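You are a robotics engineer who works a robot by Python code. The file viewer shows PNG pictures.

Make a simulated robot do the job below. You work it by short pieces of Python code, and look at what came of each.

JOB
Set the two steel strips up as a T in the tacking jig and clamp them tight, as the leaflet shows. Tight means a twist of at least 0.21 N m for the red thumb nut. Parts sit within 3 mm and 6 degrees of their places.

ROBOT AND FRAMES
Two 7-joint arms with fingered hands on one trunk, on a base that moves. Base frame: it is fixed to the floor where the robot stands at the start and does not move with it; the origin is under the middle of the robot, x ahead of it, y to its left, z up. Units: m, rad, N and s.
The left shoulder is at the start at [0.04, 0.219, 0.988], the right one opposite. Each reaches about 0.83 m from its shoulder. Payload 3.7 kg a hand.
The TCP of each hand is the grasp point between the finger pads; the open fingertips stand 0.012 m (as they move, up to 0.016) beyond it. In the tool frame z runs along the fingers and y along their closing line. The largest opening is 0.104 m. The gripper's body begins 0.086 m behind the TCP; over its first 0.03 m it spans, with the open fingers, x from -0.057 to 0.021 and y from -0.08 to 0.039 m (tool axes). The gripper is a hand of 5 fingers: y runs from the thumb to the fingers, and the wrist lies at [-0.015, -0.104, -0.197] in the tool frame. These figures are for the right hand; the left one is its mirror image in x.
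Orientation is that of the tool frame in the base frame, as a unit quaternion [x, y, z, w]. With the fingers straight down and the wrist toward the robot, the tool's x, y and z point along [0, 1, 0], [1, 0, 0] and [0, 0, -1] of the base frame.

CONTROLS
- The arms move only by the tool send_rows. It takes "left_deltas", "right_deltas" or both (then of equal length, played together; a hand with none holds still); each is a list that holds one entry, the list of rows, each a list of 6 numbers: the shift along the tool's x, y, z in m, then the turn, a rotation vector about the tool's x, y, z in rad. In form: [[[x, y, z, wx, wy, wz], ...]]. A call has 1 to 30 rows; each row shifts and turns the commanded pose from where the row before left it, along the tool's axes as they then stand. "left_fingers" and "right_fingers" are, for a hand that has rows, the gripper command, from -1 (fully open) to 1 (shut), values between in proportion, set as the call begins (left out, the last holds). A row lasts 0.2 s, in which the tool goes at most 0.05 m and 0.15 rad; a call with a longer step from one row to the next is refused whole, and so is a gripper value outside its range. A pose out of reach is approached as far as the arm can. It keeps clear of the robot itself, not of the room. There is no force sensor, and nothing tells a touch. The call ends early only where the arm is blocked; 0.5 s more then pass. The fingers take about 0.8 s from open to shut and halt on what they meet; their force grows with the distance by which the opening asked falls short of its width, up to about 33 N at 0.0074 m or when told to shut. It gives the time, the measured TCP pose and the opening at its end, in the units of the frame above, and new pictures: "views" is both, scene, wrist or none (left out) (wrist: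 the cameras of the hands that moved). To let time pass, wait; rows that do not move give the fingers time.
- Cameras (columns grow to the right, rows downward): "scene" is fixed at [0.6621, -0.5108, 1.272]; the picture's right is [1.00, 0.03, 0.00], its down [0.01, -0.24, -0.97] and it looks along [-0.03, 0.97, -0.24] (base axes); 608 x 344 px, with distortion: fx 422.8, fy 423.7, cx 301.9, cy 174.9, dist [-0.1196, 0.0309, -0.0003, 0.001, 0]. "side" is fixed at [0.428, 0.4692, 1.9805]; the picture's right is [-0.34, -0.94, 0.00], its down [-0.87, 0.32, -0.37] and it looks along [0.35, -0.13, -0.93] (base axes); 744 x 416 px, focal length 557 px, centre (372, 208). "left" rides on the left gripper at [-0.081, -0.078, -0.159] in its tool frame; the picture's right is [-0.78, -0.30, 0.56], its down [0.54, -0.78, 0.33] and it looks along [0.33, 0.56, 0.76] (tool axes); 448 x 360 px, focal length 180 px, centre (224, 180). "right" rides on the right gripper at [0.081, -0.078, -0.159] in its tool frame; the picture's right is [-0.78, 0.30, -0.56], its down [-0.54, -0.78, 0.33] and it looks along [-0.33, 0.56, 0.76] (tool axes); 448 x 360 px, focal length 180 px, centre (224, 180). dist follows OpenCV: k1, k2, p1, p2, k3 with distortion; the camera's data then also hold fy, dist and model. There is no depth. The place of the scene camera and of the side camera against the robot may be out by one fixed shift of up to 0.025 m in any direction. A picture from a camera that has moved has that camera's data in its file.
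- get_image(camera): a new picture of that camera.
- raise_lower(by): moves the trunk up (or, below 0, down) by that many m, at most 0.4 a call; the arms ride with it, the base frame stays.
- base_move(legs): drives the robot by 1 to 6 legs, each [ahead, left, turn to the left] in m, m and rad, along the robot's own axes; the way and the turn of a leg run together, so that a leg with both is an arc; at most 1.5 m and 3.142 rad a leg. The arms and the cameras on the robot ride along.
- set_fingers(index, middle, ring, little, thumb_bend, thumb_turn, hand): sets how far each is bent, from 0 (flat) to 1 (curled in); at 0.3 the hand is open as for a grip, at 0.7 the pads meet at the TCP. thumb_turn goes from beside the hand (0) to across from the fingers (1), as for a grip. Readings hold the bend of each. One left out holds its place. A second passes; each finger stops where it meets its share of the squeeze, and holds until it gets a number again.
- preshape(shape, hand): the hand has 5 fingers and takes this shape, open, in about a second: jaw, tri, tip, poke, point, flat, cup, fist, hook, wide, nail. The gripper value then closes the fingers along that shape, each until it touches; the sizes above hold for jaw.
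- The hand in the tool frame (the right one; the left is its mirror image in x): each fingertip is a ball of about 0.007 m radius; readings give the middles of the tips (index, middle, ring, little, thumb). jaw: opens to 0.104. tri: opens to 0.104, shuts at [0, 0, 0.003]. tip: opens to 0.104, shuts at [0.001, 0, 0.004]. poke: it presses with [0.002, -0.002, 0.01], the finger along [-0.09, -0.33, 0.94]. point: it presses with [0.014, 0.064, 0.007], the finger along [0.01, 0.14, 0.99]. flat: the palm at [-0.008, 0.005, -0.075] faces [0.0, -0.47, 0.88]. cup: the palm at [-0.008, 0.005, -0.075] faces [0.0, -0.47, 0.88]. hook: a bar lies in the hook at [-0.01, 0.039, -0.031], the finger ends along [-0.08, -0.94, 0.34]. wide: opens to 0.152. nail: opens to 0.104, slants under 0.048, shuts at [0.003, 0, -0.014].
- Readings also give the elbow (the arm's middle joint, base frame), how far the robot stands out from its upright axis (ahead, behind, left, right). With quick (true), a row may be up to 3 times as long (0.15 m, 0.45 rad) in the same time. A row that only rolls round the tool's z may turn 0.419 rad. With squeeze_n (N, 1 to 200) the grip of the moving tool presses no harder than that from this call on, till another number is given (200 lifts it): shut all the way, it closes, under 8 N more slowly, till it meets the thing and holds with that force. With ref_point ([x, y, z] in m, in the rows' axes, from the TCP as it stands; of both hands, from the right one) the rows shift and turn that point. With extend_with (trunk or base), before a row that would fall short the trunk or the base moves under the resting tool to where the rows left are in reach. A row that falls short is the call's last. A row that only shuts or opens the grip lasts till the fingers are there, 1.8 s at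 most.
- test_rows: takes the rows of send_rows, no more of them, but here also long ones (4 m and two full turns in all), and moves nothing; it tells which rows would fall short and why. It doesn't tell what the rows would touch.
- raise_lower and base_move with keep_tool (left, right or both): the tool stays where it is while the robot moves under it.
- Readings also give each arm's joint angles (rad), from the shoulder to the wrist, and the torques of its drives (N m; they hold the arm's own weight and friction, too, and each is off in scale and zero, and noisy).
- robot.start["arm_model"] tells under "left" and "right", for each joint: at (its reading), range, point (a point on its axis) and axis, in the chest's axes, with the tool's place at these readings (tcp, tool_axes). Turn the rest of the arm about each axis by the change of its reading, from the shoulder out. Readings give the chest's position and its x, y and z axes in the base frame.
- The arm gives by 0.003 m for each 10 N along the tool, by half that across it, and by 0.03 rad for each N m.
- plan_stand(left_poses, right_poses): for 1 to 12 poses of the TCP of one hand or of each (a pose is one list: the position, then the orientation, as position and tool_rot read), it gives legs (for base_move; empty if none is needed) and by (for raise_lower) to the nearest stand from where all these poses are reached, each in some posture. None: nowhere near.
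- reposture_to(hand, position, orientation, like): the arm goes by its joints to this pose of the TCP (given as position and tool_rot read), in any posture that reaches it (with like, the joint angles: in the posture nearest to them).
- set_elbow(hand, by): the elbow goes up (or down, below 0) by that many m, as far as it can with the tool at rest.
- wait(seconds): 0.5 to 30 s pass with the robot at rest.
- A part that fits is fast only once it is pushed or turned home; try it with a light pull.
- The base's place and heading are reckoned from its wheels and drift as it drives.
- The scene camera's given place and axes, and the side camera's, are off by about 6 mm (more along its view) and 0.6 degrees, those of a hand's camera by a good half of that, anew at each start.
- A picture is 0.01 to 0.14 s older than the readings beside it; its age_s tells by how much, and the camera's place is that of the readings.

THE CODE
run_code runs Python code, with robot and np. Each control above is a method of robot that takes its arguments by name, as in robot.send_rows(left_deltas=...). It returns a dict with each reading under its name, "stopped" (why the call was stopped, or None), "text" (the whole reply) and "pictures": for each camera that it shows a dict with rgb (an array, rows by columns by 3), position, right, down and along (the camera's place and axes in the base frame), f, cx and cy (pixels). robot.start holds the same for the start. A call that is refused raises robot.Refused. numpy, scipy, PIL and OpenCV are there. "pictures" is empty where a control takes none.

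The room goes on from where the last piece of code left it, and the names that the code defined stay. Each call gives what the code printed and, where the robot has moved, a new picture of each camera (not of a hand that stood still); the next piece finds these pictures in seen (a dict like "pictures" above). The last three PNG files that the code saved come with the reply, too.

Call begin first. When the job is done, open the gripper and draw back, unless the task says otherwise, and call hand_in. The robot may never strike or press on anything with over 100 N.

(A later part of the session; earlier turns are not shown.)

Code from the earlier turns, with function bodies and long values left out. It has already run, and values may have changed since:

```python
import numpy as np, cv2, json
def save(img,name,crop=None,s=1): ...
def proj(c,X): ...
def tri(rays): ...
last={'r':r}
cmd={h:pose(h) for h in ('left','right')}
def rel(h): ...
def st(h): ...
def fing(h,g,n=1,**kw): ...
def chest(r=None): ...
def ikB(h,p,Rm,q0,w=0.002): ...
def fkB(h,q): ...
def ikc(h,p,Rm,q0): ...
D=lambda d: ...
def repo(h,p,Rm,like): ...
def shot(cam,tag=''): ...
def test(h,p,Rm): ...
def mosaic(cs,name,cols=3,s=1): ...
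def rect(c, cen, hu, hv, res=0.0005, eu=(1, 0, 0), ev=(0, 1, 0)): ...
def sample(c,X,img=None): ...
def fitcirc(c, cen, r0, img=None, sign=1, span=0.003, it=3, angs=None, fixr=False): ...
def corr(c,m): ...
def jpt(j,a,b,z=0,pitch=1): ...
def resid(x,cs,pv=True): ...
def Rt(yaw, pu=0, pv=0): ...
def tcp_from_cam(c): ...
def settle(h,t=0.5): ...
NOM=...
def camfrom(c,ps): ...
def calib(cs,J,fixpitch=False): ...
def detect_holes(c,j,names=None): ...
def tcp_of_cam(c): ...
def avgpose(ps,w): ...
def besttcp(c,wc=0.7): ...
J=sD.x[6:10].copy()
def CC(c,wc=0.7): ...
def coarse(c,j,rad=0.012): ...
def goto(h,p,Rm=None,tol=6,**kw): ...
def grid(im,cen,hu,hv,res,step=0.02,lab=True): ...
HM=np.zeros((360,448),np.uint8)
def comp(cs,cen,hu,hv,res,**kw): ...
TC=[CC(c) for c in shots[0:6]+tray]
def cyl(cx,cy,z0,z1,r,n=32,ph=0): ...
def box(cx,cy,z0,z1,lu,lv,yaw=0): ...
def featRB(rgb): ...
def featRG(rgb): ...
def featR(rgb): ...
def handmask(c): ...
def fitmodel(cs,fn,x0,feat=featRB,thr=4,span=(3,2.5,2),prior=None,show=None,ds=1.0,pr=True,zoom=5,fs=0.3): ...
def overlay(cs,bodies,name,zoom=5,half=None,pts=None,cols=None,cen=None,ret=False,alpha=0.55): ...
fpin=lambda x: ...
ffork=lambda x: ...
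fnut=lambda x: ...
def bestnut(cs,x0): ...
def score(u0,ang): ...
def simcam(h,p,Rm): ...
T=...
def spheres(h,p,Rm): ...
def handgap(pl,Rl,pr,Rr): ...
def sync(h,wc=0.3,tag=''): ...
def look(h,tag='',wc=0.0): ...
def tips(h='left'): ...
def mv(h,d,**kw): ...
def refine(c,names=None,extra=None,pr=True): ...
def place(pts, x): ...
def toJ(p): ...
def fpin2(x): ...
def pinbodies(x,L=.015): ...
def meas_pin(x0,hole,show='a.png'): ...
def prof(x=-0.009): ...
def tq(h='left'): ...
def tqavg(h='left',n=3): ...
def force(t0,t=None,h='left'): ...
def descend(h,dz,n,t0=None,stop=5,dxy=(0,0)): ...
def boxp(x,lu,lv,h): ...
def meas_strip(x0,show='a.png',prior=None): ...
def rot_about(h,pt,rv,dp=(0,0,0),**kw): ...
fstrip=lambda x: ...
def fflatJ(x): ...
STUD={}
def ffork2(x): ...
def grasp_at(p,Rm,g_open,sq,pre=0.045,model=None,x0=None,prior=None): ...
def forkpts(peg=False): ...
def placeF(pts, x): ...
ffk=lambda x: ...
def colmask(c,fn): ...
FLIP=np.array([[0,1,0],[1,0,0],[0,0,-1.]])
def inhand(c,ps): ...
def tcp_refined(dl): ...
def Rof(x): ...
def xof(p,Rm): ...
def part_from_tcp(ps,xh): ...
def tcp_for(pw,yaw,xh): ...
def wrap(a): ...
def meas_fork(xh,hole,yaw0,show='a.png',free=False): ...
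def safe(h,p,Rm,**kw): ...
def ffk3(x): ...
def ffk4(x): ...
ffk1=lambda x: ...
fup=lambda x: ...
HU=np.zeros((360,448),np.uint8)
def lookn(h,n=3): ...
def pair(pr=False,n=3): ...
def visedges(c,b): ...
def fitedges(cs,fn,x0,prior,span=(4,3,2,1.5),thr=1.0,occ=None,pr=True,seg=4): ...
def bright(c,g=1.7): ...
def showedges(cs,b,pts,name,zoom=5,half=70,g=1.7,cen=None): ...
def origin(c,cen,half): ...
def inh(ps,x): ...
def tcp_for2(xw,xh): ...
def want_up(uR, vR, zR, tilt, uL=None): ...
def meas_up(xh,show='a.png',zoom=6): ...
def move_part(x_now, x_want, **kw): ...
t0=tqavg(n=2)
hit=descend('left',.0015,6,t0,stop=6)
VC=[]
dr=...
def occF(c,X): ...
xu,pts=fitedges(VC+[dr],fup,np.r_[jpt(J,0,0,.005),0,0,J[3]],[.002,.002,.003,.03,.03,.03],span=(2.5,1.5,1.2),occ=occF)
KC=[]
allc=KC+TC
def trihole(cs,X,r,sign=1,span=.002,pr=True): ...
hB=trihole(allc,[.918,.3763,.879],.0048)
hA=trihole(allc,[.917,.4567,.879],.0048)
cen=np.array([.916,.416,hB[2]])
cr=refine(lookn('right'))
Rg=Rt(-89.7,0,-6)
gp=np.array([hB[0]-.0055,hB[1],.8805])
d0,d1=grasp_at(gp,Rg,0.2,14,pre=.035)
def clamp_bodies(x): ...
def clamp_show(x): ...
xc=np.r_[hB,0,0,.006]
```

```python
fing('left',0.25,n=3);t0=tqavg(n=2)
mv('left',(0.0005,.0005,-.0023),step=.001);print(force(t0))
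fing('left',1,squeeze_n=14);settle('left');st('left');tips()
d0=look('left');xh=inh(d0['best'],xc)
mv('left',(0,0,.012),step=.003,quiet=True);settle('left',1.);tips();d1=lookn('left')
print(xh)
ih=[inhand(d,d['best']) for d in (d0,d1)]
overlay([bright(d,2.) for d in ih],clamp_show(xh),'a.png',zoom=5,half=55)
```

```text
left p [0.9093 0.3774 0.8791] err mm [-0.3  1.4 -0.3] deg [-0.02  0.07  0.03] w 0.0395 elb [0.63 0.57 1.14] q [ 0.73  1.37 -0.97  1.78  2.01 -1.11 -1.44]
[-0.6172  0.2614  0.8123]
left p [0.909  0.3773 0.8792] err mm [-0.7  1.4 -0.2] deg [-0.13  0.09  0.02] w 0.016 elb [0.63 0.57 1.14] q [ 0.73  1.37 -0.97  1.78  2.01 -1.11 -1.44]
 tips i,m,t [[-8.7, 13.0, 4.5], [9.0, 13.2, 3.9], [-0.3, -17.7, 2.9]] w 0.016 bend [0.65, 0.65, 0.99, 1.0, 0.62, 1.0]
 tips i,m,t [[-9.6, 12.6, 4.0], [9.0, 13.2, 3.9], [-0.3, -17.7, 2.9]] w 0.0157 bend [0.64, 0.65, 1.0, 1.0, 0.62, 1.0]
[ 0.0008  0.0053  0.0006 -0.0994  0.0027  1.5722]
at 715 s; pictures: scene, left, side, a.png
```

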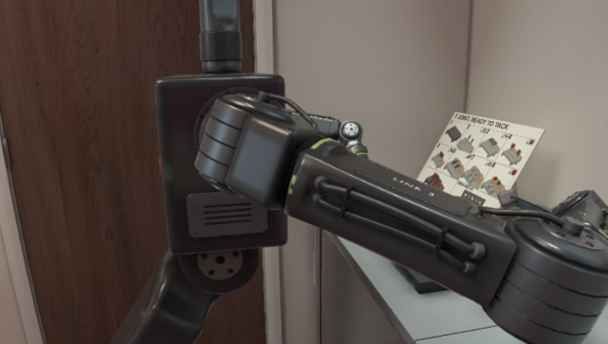

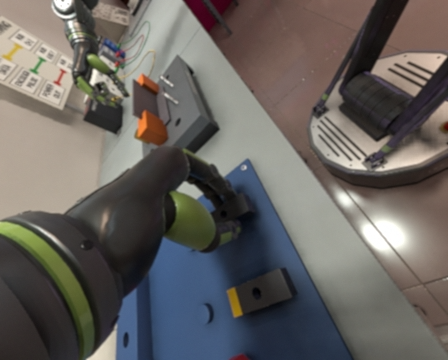

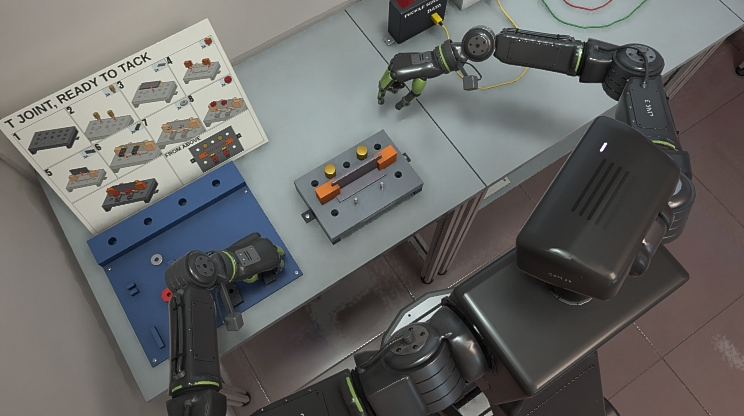

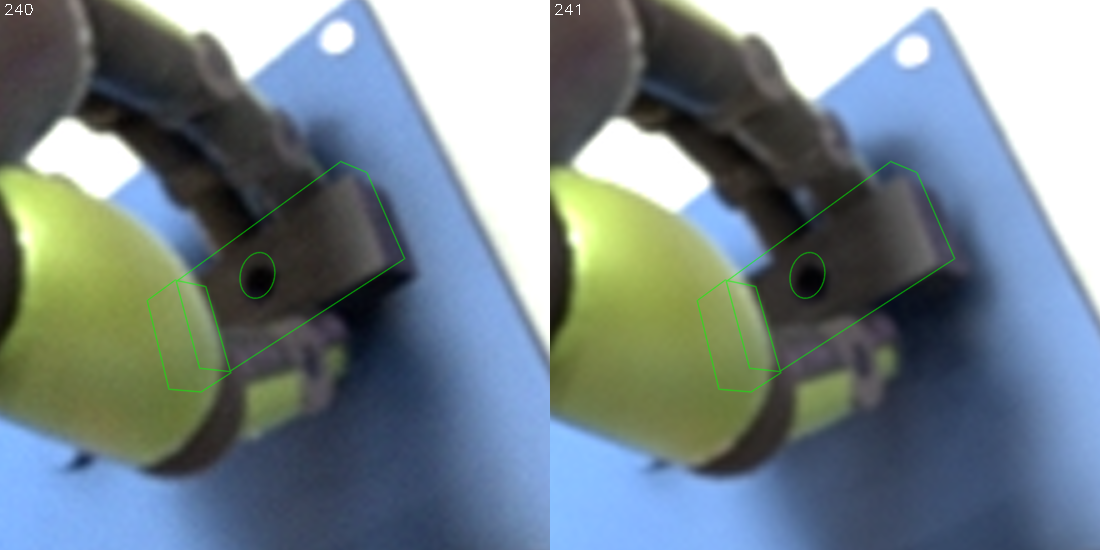

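```python
Ro=Rt(40,24,0);camp=np.array([.90,-.105,1.07]);OBS4=(camp-Ro@NOM['right'][0],Ro)
print(OBS4[0],handgap(jpt(J,-.054,-.032,.02),Rg,*OBS4),np.round(proj(simcam('right',*OBS4),T)).tolist())
safe('right',*OBS4,step=.02);sync('right')
mv('left',(0,0,.08),step=.01,quiet=True)
pw,Rw=tcp_for(STUD['R']+[-.0,0,.035],J[3],xh)
safe('left',pw+[-.01,.1,.02],Rw,step=.025,quiet=True)
safe('left',pw,Rw,step=.02);tips()
dl,dr,ps=pair(True)
x0=part_from_tcp(ps,xh)
overlay([bright(dl,1.8),bright(dr,1.8)],clamp_show(x0),'a.png',zoom=6,half=65)
```

```text
[ 1.0118 -0.0512  0.9199] 0.08397619194117889 [[170.0, 134.0], [145.0, 103.0], [155.0, 152.0], [106.0, 81.0], [89.0, 137.0], [70.0, 88.0]]
right p [ 1.0145 -0.0509  0.9229] err mm [2.7 0.3 3. ] deg [-0.14  0.1   0.12] w 0.022 elb [ 0.77 -0.43  1.15] q [ 1.4   0.95 -1.75  1.89  1.35 -0.34  0.41]
left p [0.9244 0.0863 0.9651] err mm [ 0.3  1.5 -1.3] deg [ 0.16  0.03 -0.03] w 0.0154 elb [0.8  0.45 1.09] q [ 1.1   0.69 -1.1   2.04  1.45 -1.22 -0.39]
 tips i,m,t [[-8.4, 12.2, 4.9], [7.8, 14.1, 4.4], [-0.3, -17.7, 2.9]] w 0.0154 bend [0.64, 0.65, 1.0, 1.0, 0.62, 1.0]
 refine left ['f1'] [ 0.  -0.3  0.2  0.8 -0.1 -0.2] res 0.01
 refine right ['b5', 'f5'] [ 0.5  0.1 -0.1 -0.8  1.2  0.9] res 0.04
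at 724 s; pictures: scene, right, left, side, a.png
```

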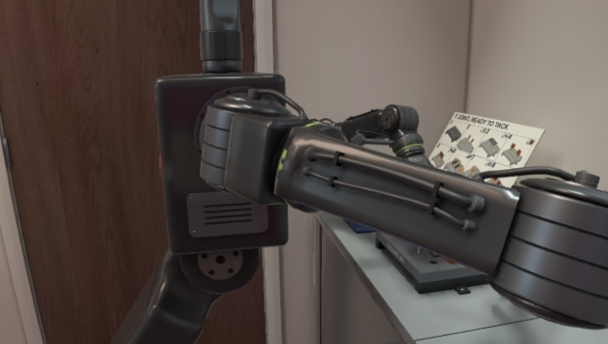

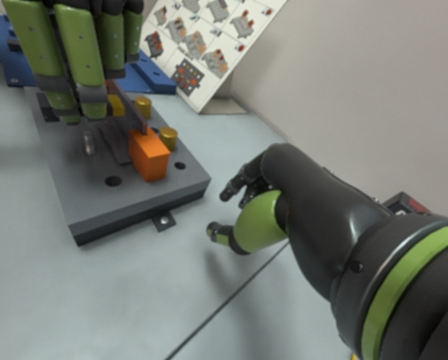

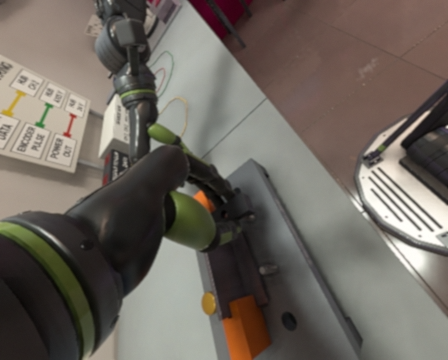

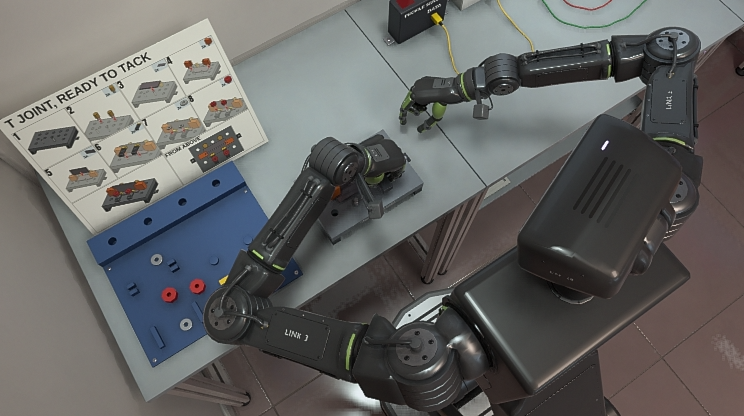

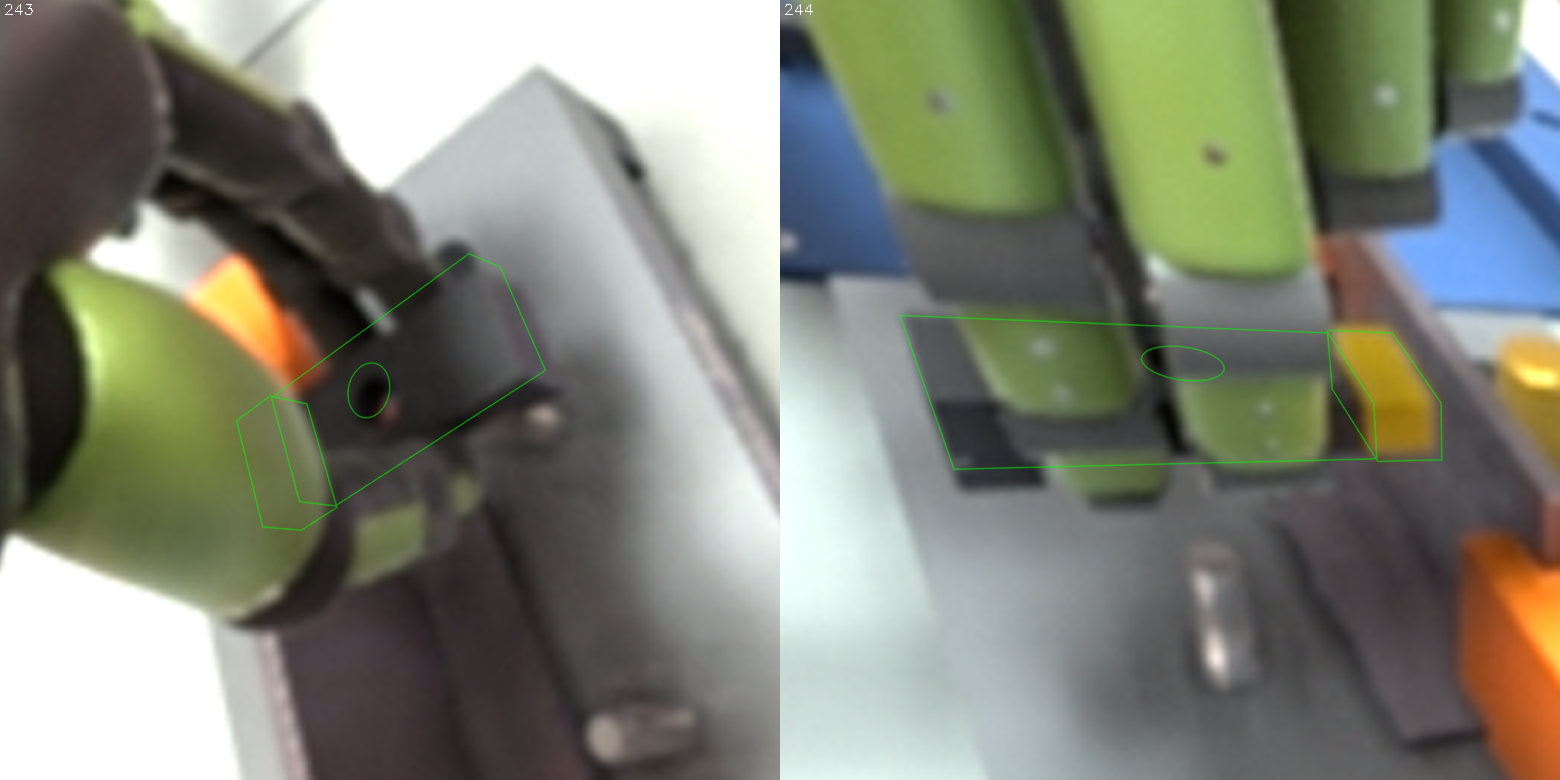

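```python
IH=[inhand(dl,ps),inhand(dr,ps)]
mv('left',(0,0,.025),quiet=True)
p=jpt(J,-.05,.0,.09);Rm=Rt(-25,0,0)
print(handgap(p,Rm,*cmd['right']))
safe('left',p,Rm,quiet=True)
dl,dr,ps=pair(True);IH+=[inhand(dl,ps),inhand(dr,ps)]
def fingerocc(c,X):
    # the three gripping fingers as chains of balls, in the upright hand frame (y, x, -z)
    t=FT;o=c['position'];d=X-o;L_=np.linalg.norm(d);d=d/L_
    for b,r in t:
        s=(b-o)@d
        if s<L_+.002 and np.linalg.norm(b-o-s*d)<r: return True
    return False
def fingerballs():
    t=np.array(last['r']['left_fingertips']);B=[]
    for i in (0,1):
        ch=[t[i],t[i]+[0,.015,-.012],t[i]+[0,.027,-.037]]
        for a,b in zip(ch,ch[1:]): B+=[(FLIP@(a+(b-a)*s),.0105) for s in np.linspace(0,1,5)]
    ch=[t[4],t[4]+[0,-.011,-.018],t[4]+[0,-.013,-.05]]
    for a,b in zip(ch,ch[1:]): B+=[(FLIP@(a+(b-a)*s),.011) for s in np.linspace(0,1,5)]
    return B
FT=fingerballs()
for d in IH:
    if d['cam']=='left': d['mask']=HU
xh1=xh+[-.001,0,0,0,0,-.04]
x,pts=fitedges(IH,clamp_bodies,xh1,[.002,.002,.002,.04,.06,.08],span=(2.5,2,1.5),occ=fingerocc,thr=.8)
print(np.round(x[:3]*1000,1),np.degrees(x[3:]),np.degrees(xh[3:]))
ims=overlay([bright(d,2.) for d in IH],clamp_show(x),'',zoom=6,half=48,ret=True,pts=pts,alpha=.4);mosaic(ims,'a.png',2)
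```

```text
0.14036359051471858
 refine left ['f1', 'f5'] [ 0.1 -0.  -0.1  0.4  0.3  1.2] res 0.02
 refine right ['b5', 'f5'] [ 0.3  0.2 -0.1 -1.5  0.7  1.3] res 0.05
n 83 med 0.33
[-1.8  5.1 -0.4] [-4.4015  1.8435 89.3087] [-5.6926  0.1572 90.0828]
at 728 s; pictures: scene, left, side, a.png
```

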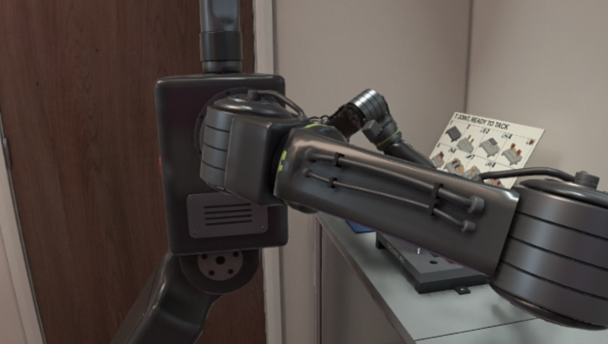

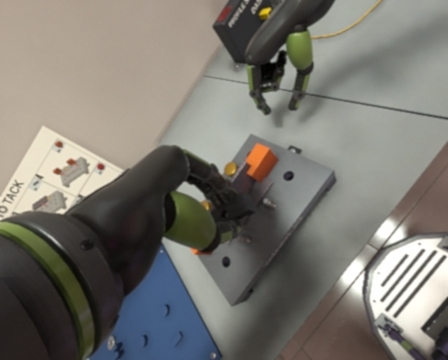

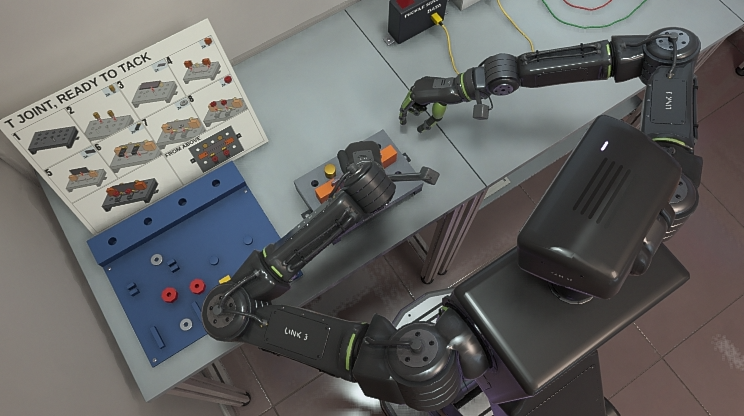

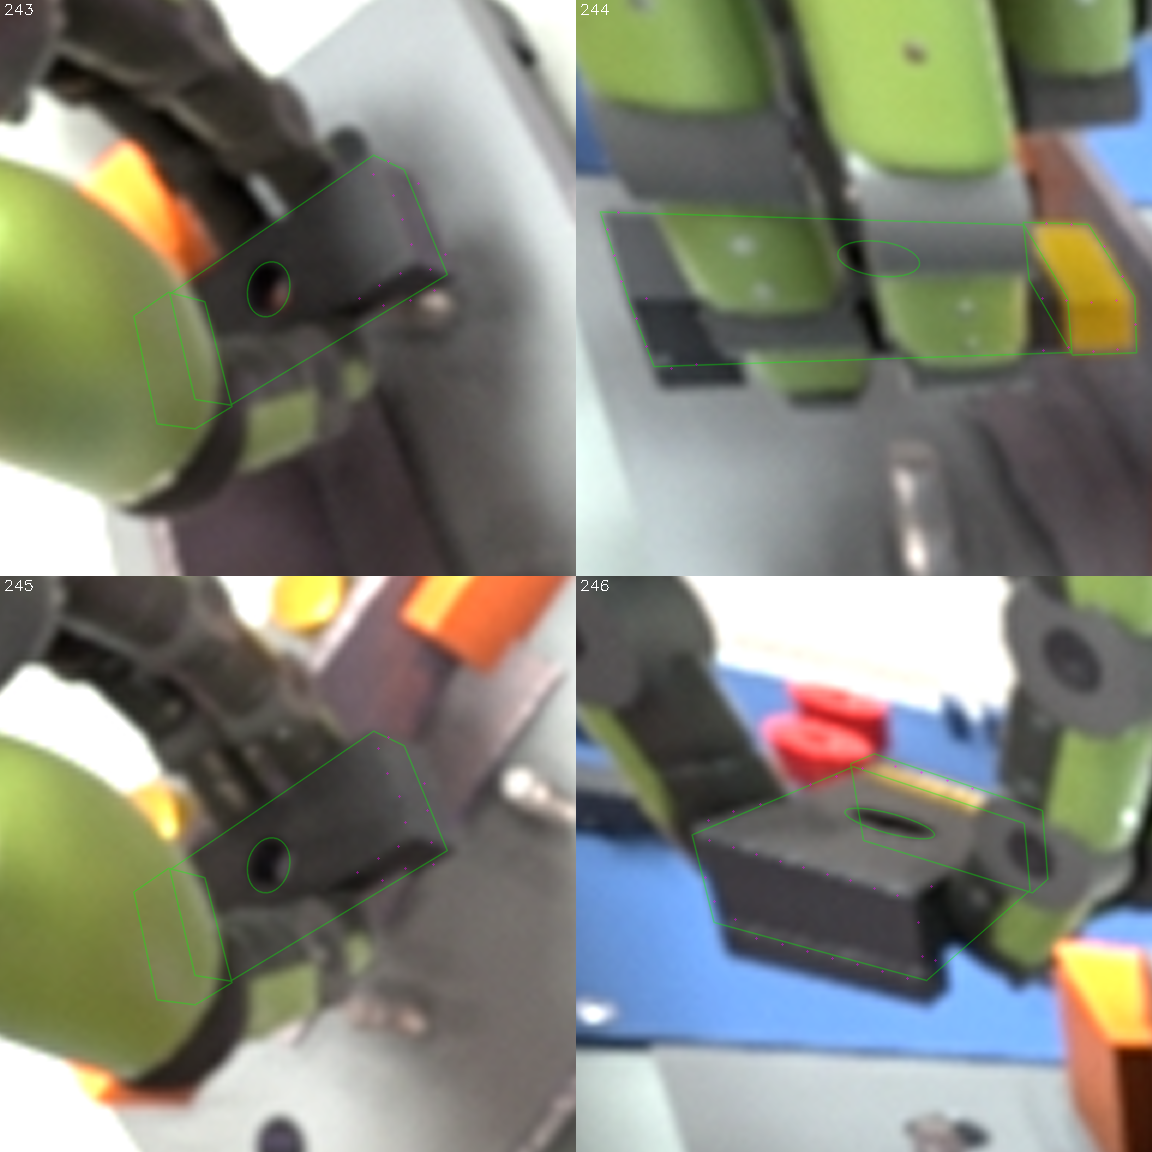

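```python
xh=x.copy()
def meas_part(xh,stud,showfn,show='a.png',half=55,zoom=6,g=1.8):
    dl,dr,ps=pair(n=2);x=part_from_tcp(ps,xh)
    print('part',np.round((toJ(x[:3])-toJ(STUD[stud])*[1,1,0])*1000,1),'deg',np.round(np.degrees(x[3:]-[0,0,J[3]]),1),'tcp vs cmd',np.round((ps[0]-cmd['left'][0])*1000,1))
    if show: overlay([bright(dl,g),bright(dr,g)],showfn(x)+[cyl(*STUD[stud][:2],STUD[stud][2],STUD[stud][2],.003)],show,zoom=zoom,half=half,alpha=.4)
    return x,ps
pw,Rw=tcp_for(STUD['R']+[0,0,.035],J[3],xh)
safe('left',pw+[0,0,.015],Rw,step=.025,quiet=True)
goto('left',pw-[0,0,.012],Rw,step=.008,quiet=True)
xc,ps=meas_part(xh,'R',clamp_show,None)
move_part(xc,np.r_[STUD['R']+[0,0,.0135],0,0,J[3]],step=.003,astep=.02,quiet=True)
xc,ps=meas_part(xh,'R',clamp_show)
```

```text
part [ 1.2  0.3 50.6] deg [0.1 0.1 0.2] tcp vs cmd [ 1.2  0.3 -0.4]
part [-0.2 -0.1 41.9] deg [0.1 0.  0.1] tcp vs cmd [1.  0.2 0. ]
at 734 s; pictures: scene, left, side, a.png
```

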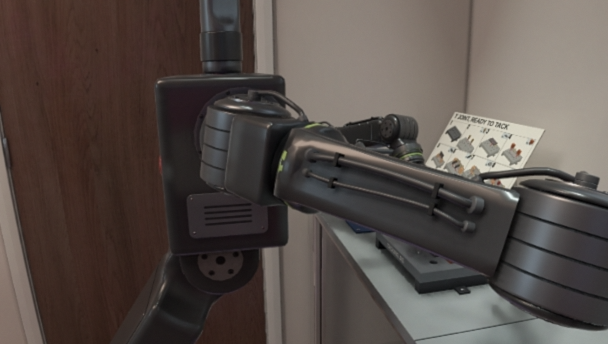

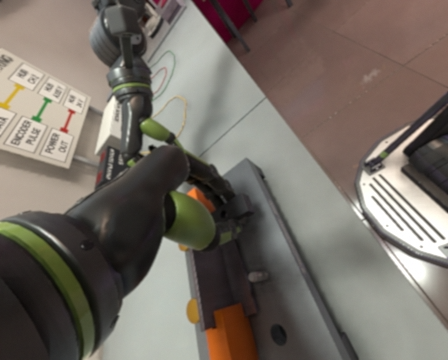

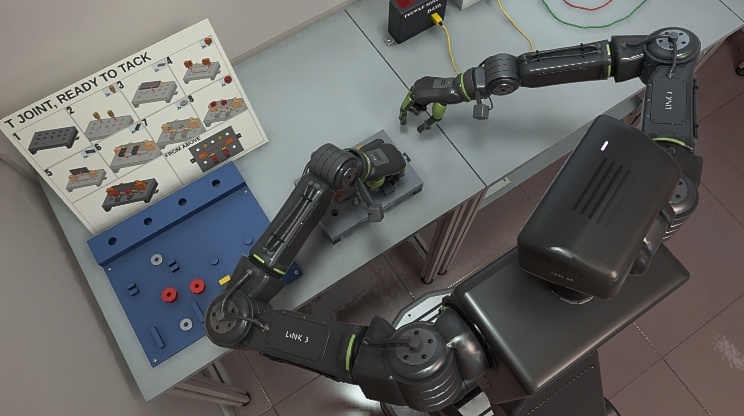

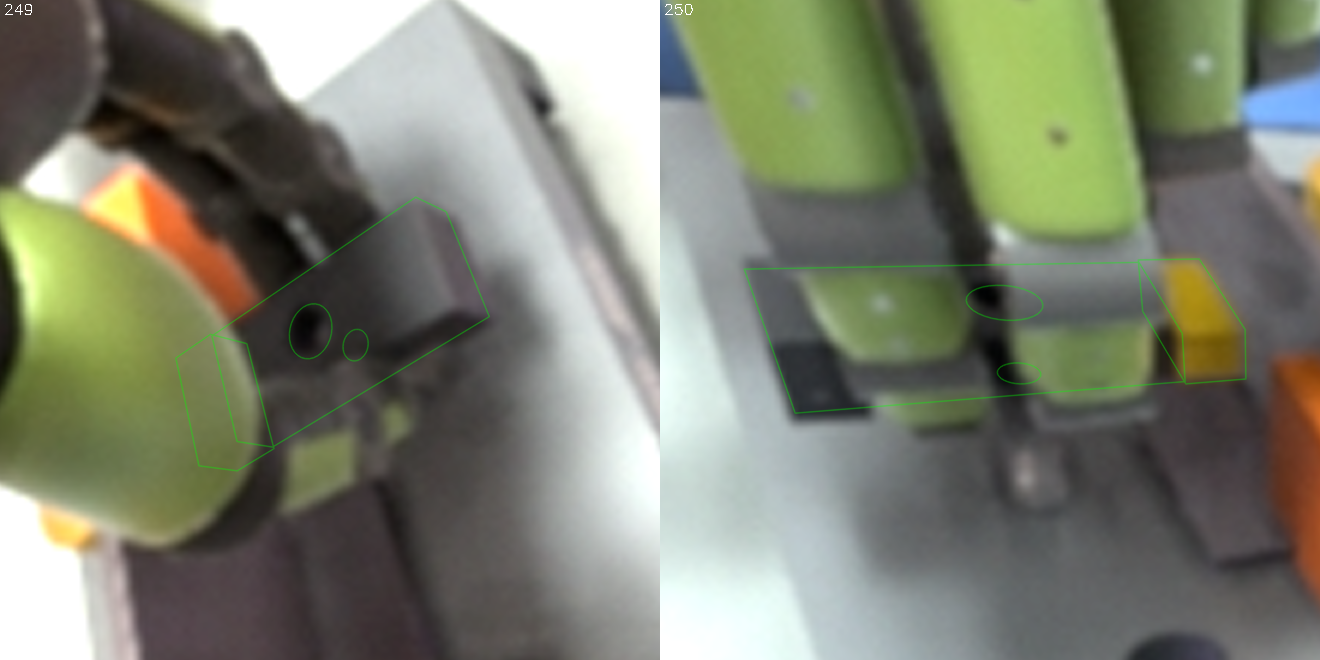

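```python
t0=tqavg(n=2)
hit=descend('left',.002,8,t0,stop=3.5)
xc,ps=meas_part(xh,'R',clamp_show)
```

```text
cmd z 0.9445 meas z 0.9440 err [ 0.8 -0.2 -0.5] F [-0.4  0.3  0.4]
  cmd z 0.9425 meas z 0.9437 err [ 0.2 -1.8  1.2] F [-0.4  0.2  0.3]
  cmd z 0.9405 meas z 0.9412 err [ 0.6 -0.5  0.7] F [0.  0.3 0.2]
  cmd z 0.9385 meas z 0.9389 err [ 1.2 -0.9  0.4] F [-0.5  1.   1.5]
  cmd z 0.9365 meas z 0.9357 err [-0.8 -0.3 -0.8] F [-0.   0.2  0.2]
  cmd z 0.9345 meas z 0.9351 err [ 0.3 -1.3  0.6] F [-0.2  1.   1.3]
  cmd z 0.9325 meas z 0.9348 err [-0.9  0.2  2.3] F [1.7 0.3 1.1]
  cmd z 0.9305 meas z 0.9312 err [-1.   1.8  0.7] F [ 2.6 -0.5  1.3]
part [-1.4  0.1 26. ] deg [ 0.1 -0.1  0.2] tcp vs cmd [-0.1  0.4  0. ]
at 740 s; pictures: scene, left, side, a.png
```

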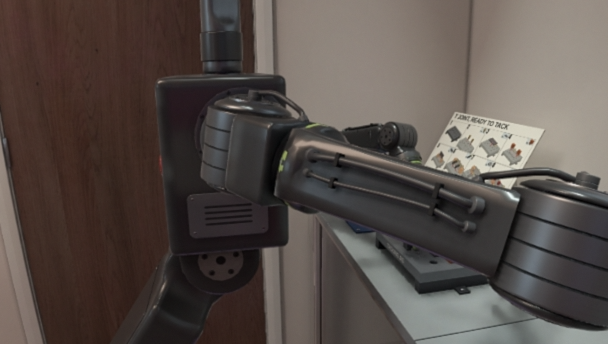

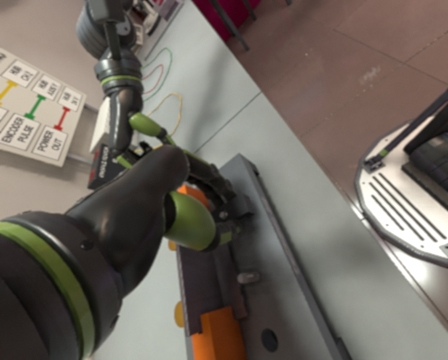

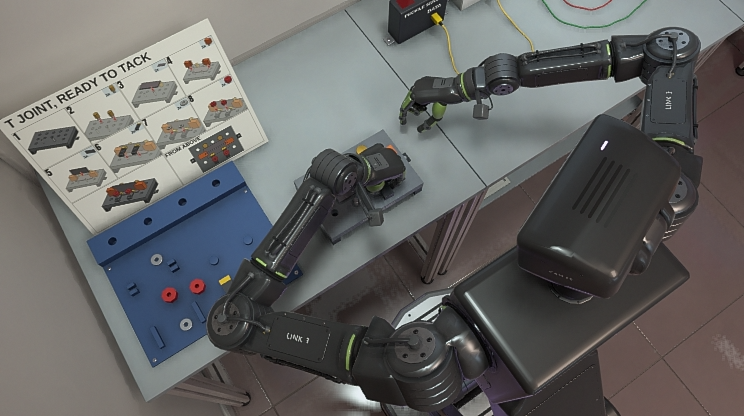

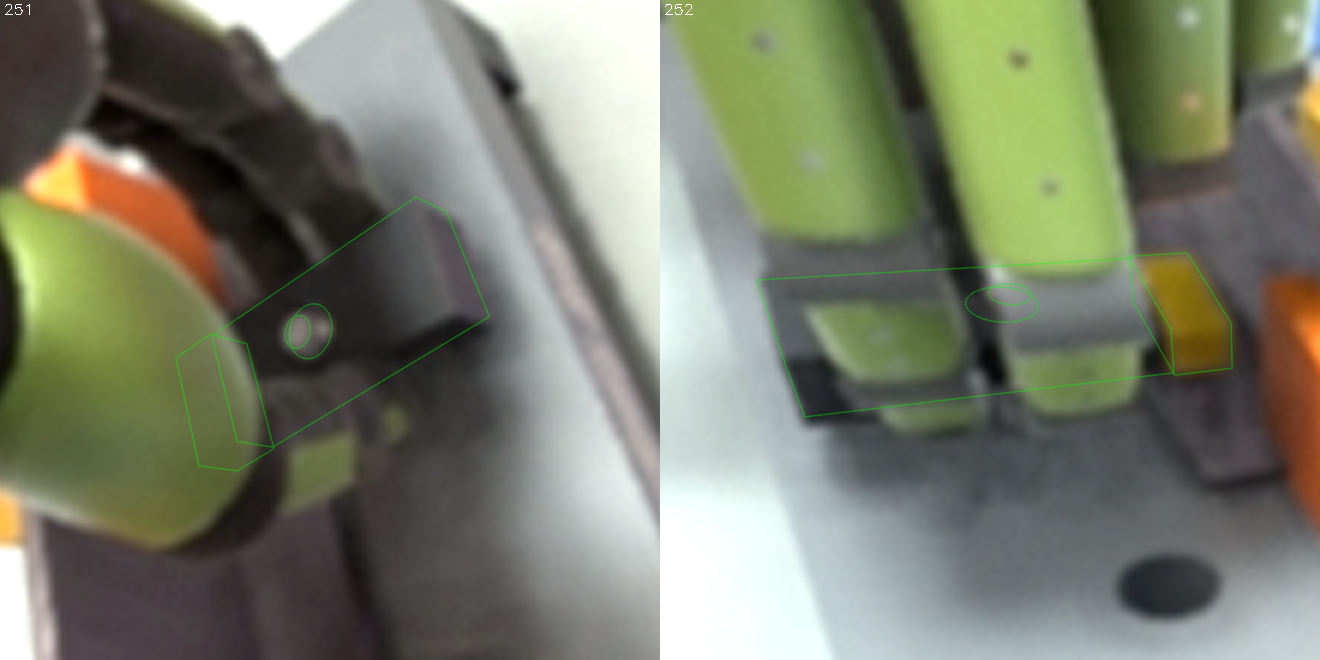

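```python
mv('left',(.001,0,0),quiet=True)
hit=descend('left',.002,8,t0,stop=3.5)
xc,ps=meas_part(xh,'R',clamp_show)
```

```text
cmd z 0.9285 meas z 0.9280 err [-1.7  1.  -0.5] F [1.5 0.5 1.3]
  cmd z 0.9265 meas z 0.9272 err [-0.1  0.7  0.7] F [ 2.5 -0.   1.2]
  cmd z 0.9245 meas z 0.9243 err [-1.5  0.2 -0.2] F [1.3 0.6 1.4]
  cmd z 0.9225 meas z 0.9231 err [-0.8  0.3  0.6] F [2.6 0.1 1.1]
  cmd z 0.9205 meas z 0.9210 err [-1.   0.3  0.5] F [2.6 0.3 1.8]
  cmd z 0.9185 meas z 0.9196 err [0.5 0.7 1.1] F [ 1.5 -0.9  0.1]
  cmd z 0.9165 meas z 0.9178 err [-0.9 -0.1  1.3] F [-0.   1.9  6.2]
part [-0.7 -0.4 13.3] deg [ 0.  -0.   0.2] tcp vs cmd [-0.5 -0.1  1.4]
at 745 s; pictures: scene, left, side, a.png
```

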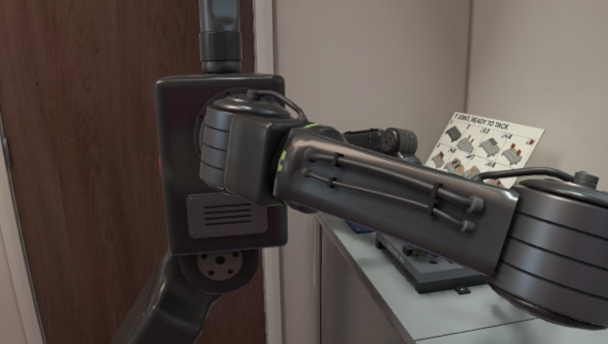

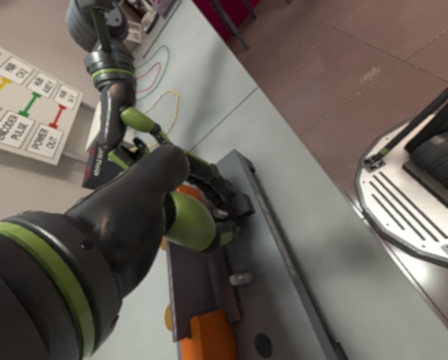

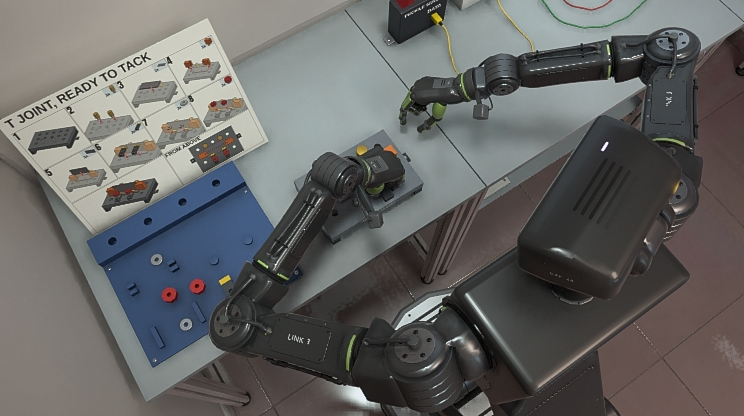

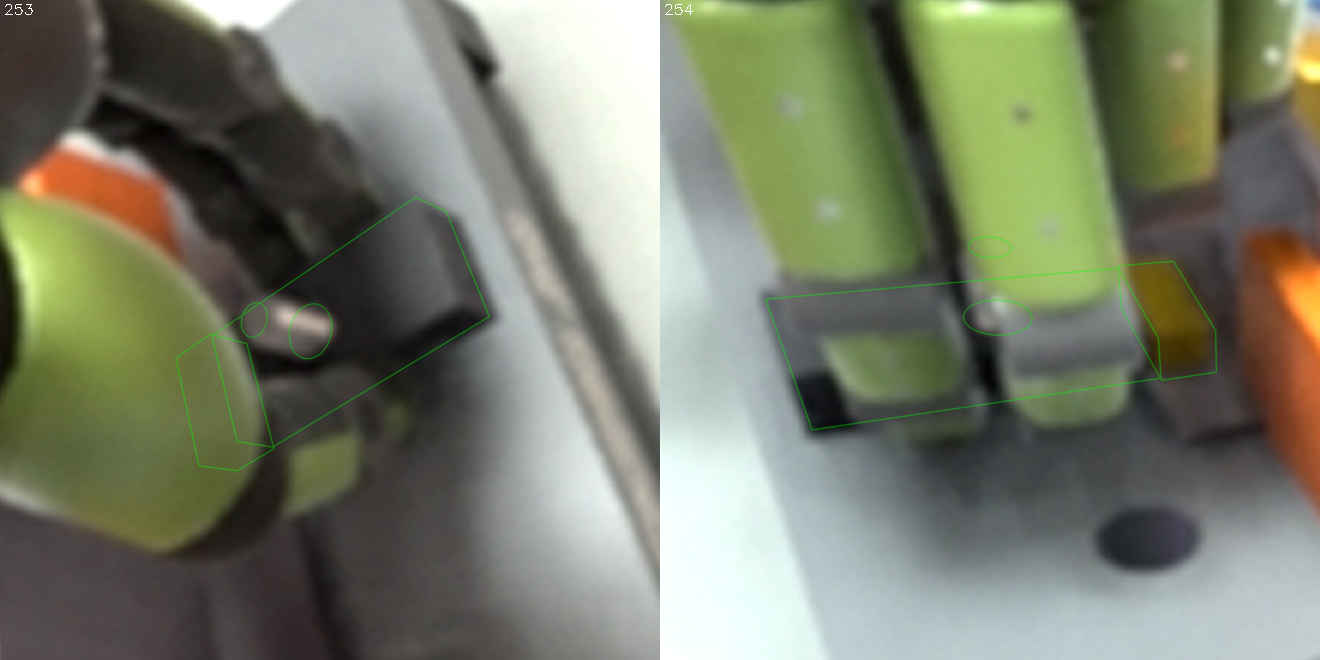

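```python
import inspect
print(st('left'))
```

```text
left p [0.9231 0.0818 0.9177] err mm [-0.9 -0.1  1.2] deg [0.1  0.11 0.38] w 0.0162 elb [0.79 0.45 1.06] q [ 1.01  0.7  -1.15  2.    1.4  -1.12 -0.44]
None
at 745 s; pictures: none, as the robot has not moved
```

```python
fing('left',0.35,n=3); fing('left',0.2,n=2); st('left')
mv('left',(0,0,.02),step=.004,quiet=True); mv('left',(0,0,.03),step=.008,quiet=True)
goto('left',jpt(J,-.053,-.032,.09),cmd['left'][1],quiet=True)
dl,dr,ps=pair()
x0=np.r_[STUD['R'][:2],J[2]+.0137,0,0,J[3]]
xb,pts=fitedges([dl,dr],clamp_bodies,x0,[.002,.002,.002,.03,.03,.08],span=(3,2,1.5),thr=.8)
print(np.round(toJ(xb[:3])*1000,1),np.round(np.degrees(xb[3:]-[0,0,J[3]]),1))
overlay([bright(dl,1.6),bright(dr,1.6)],clamp_show(xb),'a.png',zoom=5,half=70,alpha=.4)
```

```text
left p [0.9231 0.0805 0.9184] err mm [-0.9 -1.4  1.9] deg [0.32 0.09 0.5 ] w 0.0432 elb [0.79 0.45 1.06] q [ 1.01  0.7  -1.15  2.    1.4  -1.12 -0.44]
n 95 med 0.22
[-49.5 -32.5  14.6] [ 1.2 -0.6 -0.5]
at 751 s; pictures: scene, left, side, a.png
```

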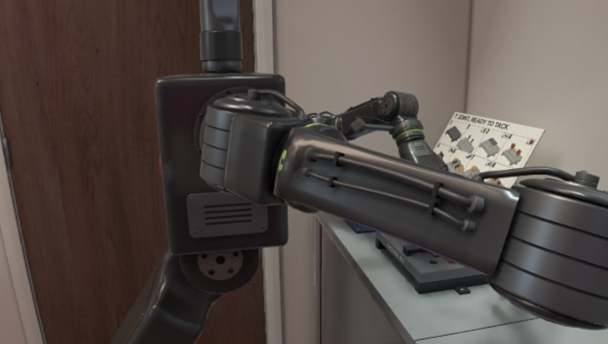

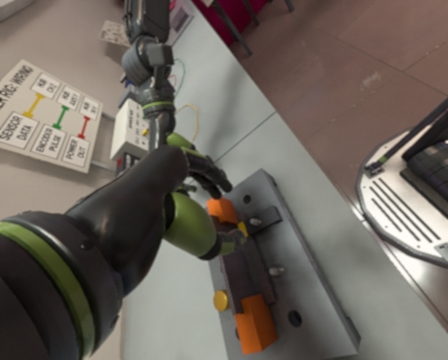

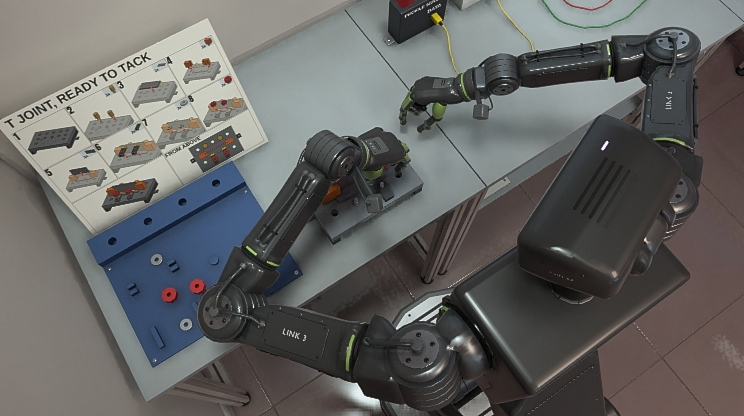

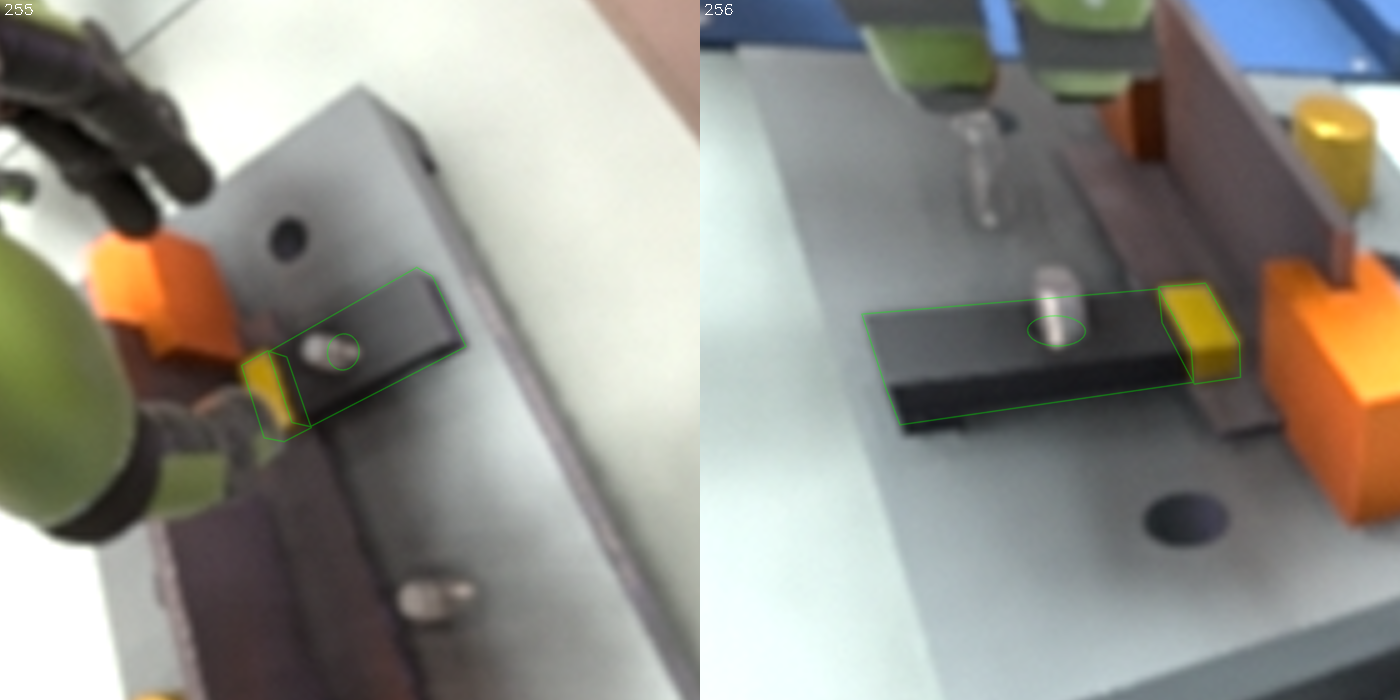

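```python
Rg=Rt(-89.7,0,-6)
gp=np.array([hA[0]-.0055,hA[1],.879])
safe('left',[cmd['left'][0][0],cmd['left'][0][1],1.0],Rg,quiet=True)
safe('left',[gp[0],gp[1],1.0],Rg,quiet=True)
safe('left',gp+[0,0,.05],Rg,left_fingers=0.2)
d=sync('left')
xA=np.r_[hA[:3],0,0,.004]
overlay([bright(d,1.6)],clamp_show(xA),'a.png',zoom=6,half=70,alpha=.4)
```

```text
left p [0.9086 0.4573 0.9269] err mm [-0.6  1.  -2.1] deg [-0.01 -0.   -0.08] w 0.0437 elb [0.61 0.57 1.16] q [ 0.74  1.47 -0.88  1.61  2.14 -1.32 -1.62]
at 756 s; pictures: scene, left, side, a.png
```

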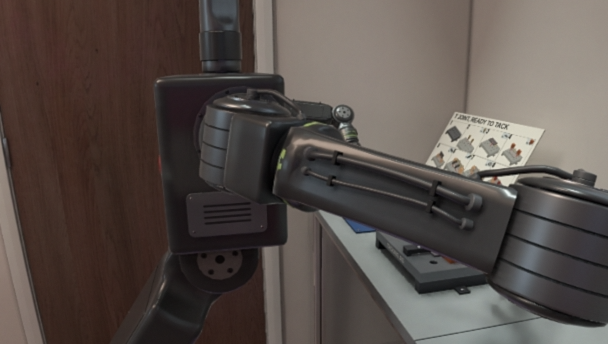

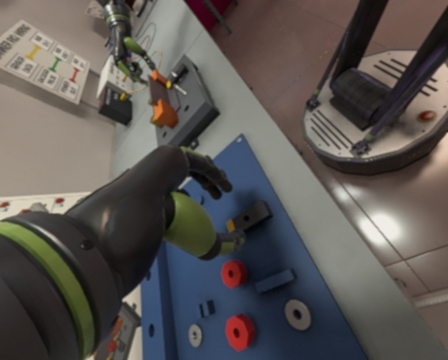

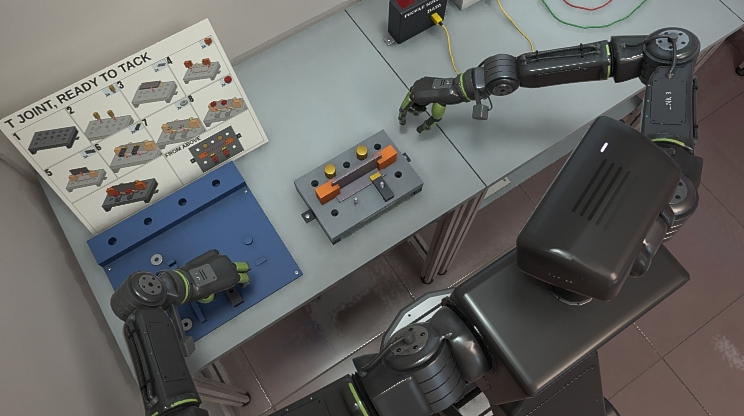

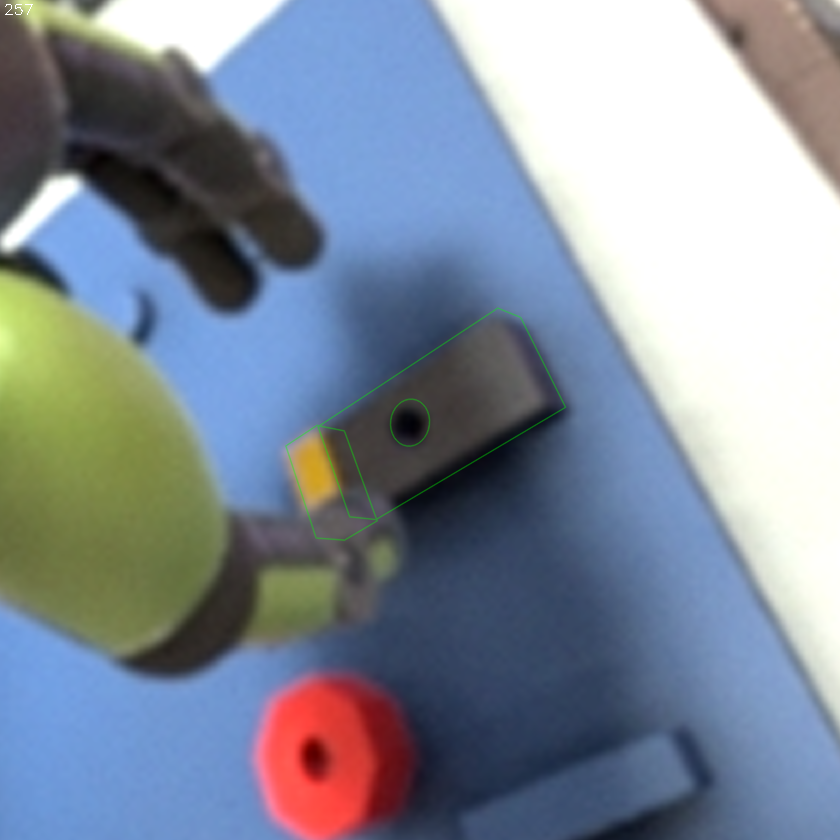

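```python
d0,d1=grasp_at(gp,Rg,0.2,14,pre=.035)
xhA=inh(d0['best'],xA);print(np.round(xhA[:3],4),np.round(np.degrees(xhA[3:]),1))
mv('left',(0,0,.03),step=.006,quiet=True);mv('left',(0,0,.04),step=.01,quiet=True)
d2=sync('left');st('left');tips()
overlay([bright(d1,1.6)],clamp_show(xA),'a.png',zoom=6,half=60,alpha=.4)
overlay([bright(d2,1.6)],clamp_show(part_from_tcp(d2['best'],xhA)),'b.png',zoom=6,half=60,alpha=.4)
```

```text
grasp err [-0.2  0.3  0. ]
left p [0.9086 0.4566 0.88  ] err mm [-0.4  0.   1. ] deg [-0.05 -0.14 -0.  ] w 0.0185 elb [0.62 0.57 1.15] q [ 0.7   1.42 -0.96  1.56  2.13 -1.22 -1.71]
 tips i,m,t [[-9.4, 13.8, 3.1], [8.7, 15.7, 2.6], [-0.3, -17.7, 2.6]] w 0.0185 bend [0.65, 0.65, 1.0, 1.0, 0.62, 1.0]
[0.0003 0.0057 0.0004] [-6.  0. 90.]
left p [0.9075 0.458  0.9505] err mm [-1.  -0.   0.5] deg [-0.05  0.05 -0.05] w 0.0184 elb [0.61 0.57 1.17] q [ 0.78  1.48 -0.85  1.62  2.15 -1.37 -1.58]
 tips i,m,t [[-9.4, 13.8, 3.1], [8.7, 15.7, 2.6], [-0.3, -17.7, 2.6]] w 0.0184 bend [0.65, 0.65, 1.0, 1.0, 0.62, 1.0]
at 766 s; pictures: scene, left, side, a.png, b.png
```

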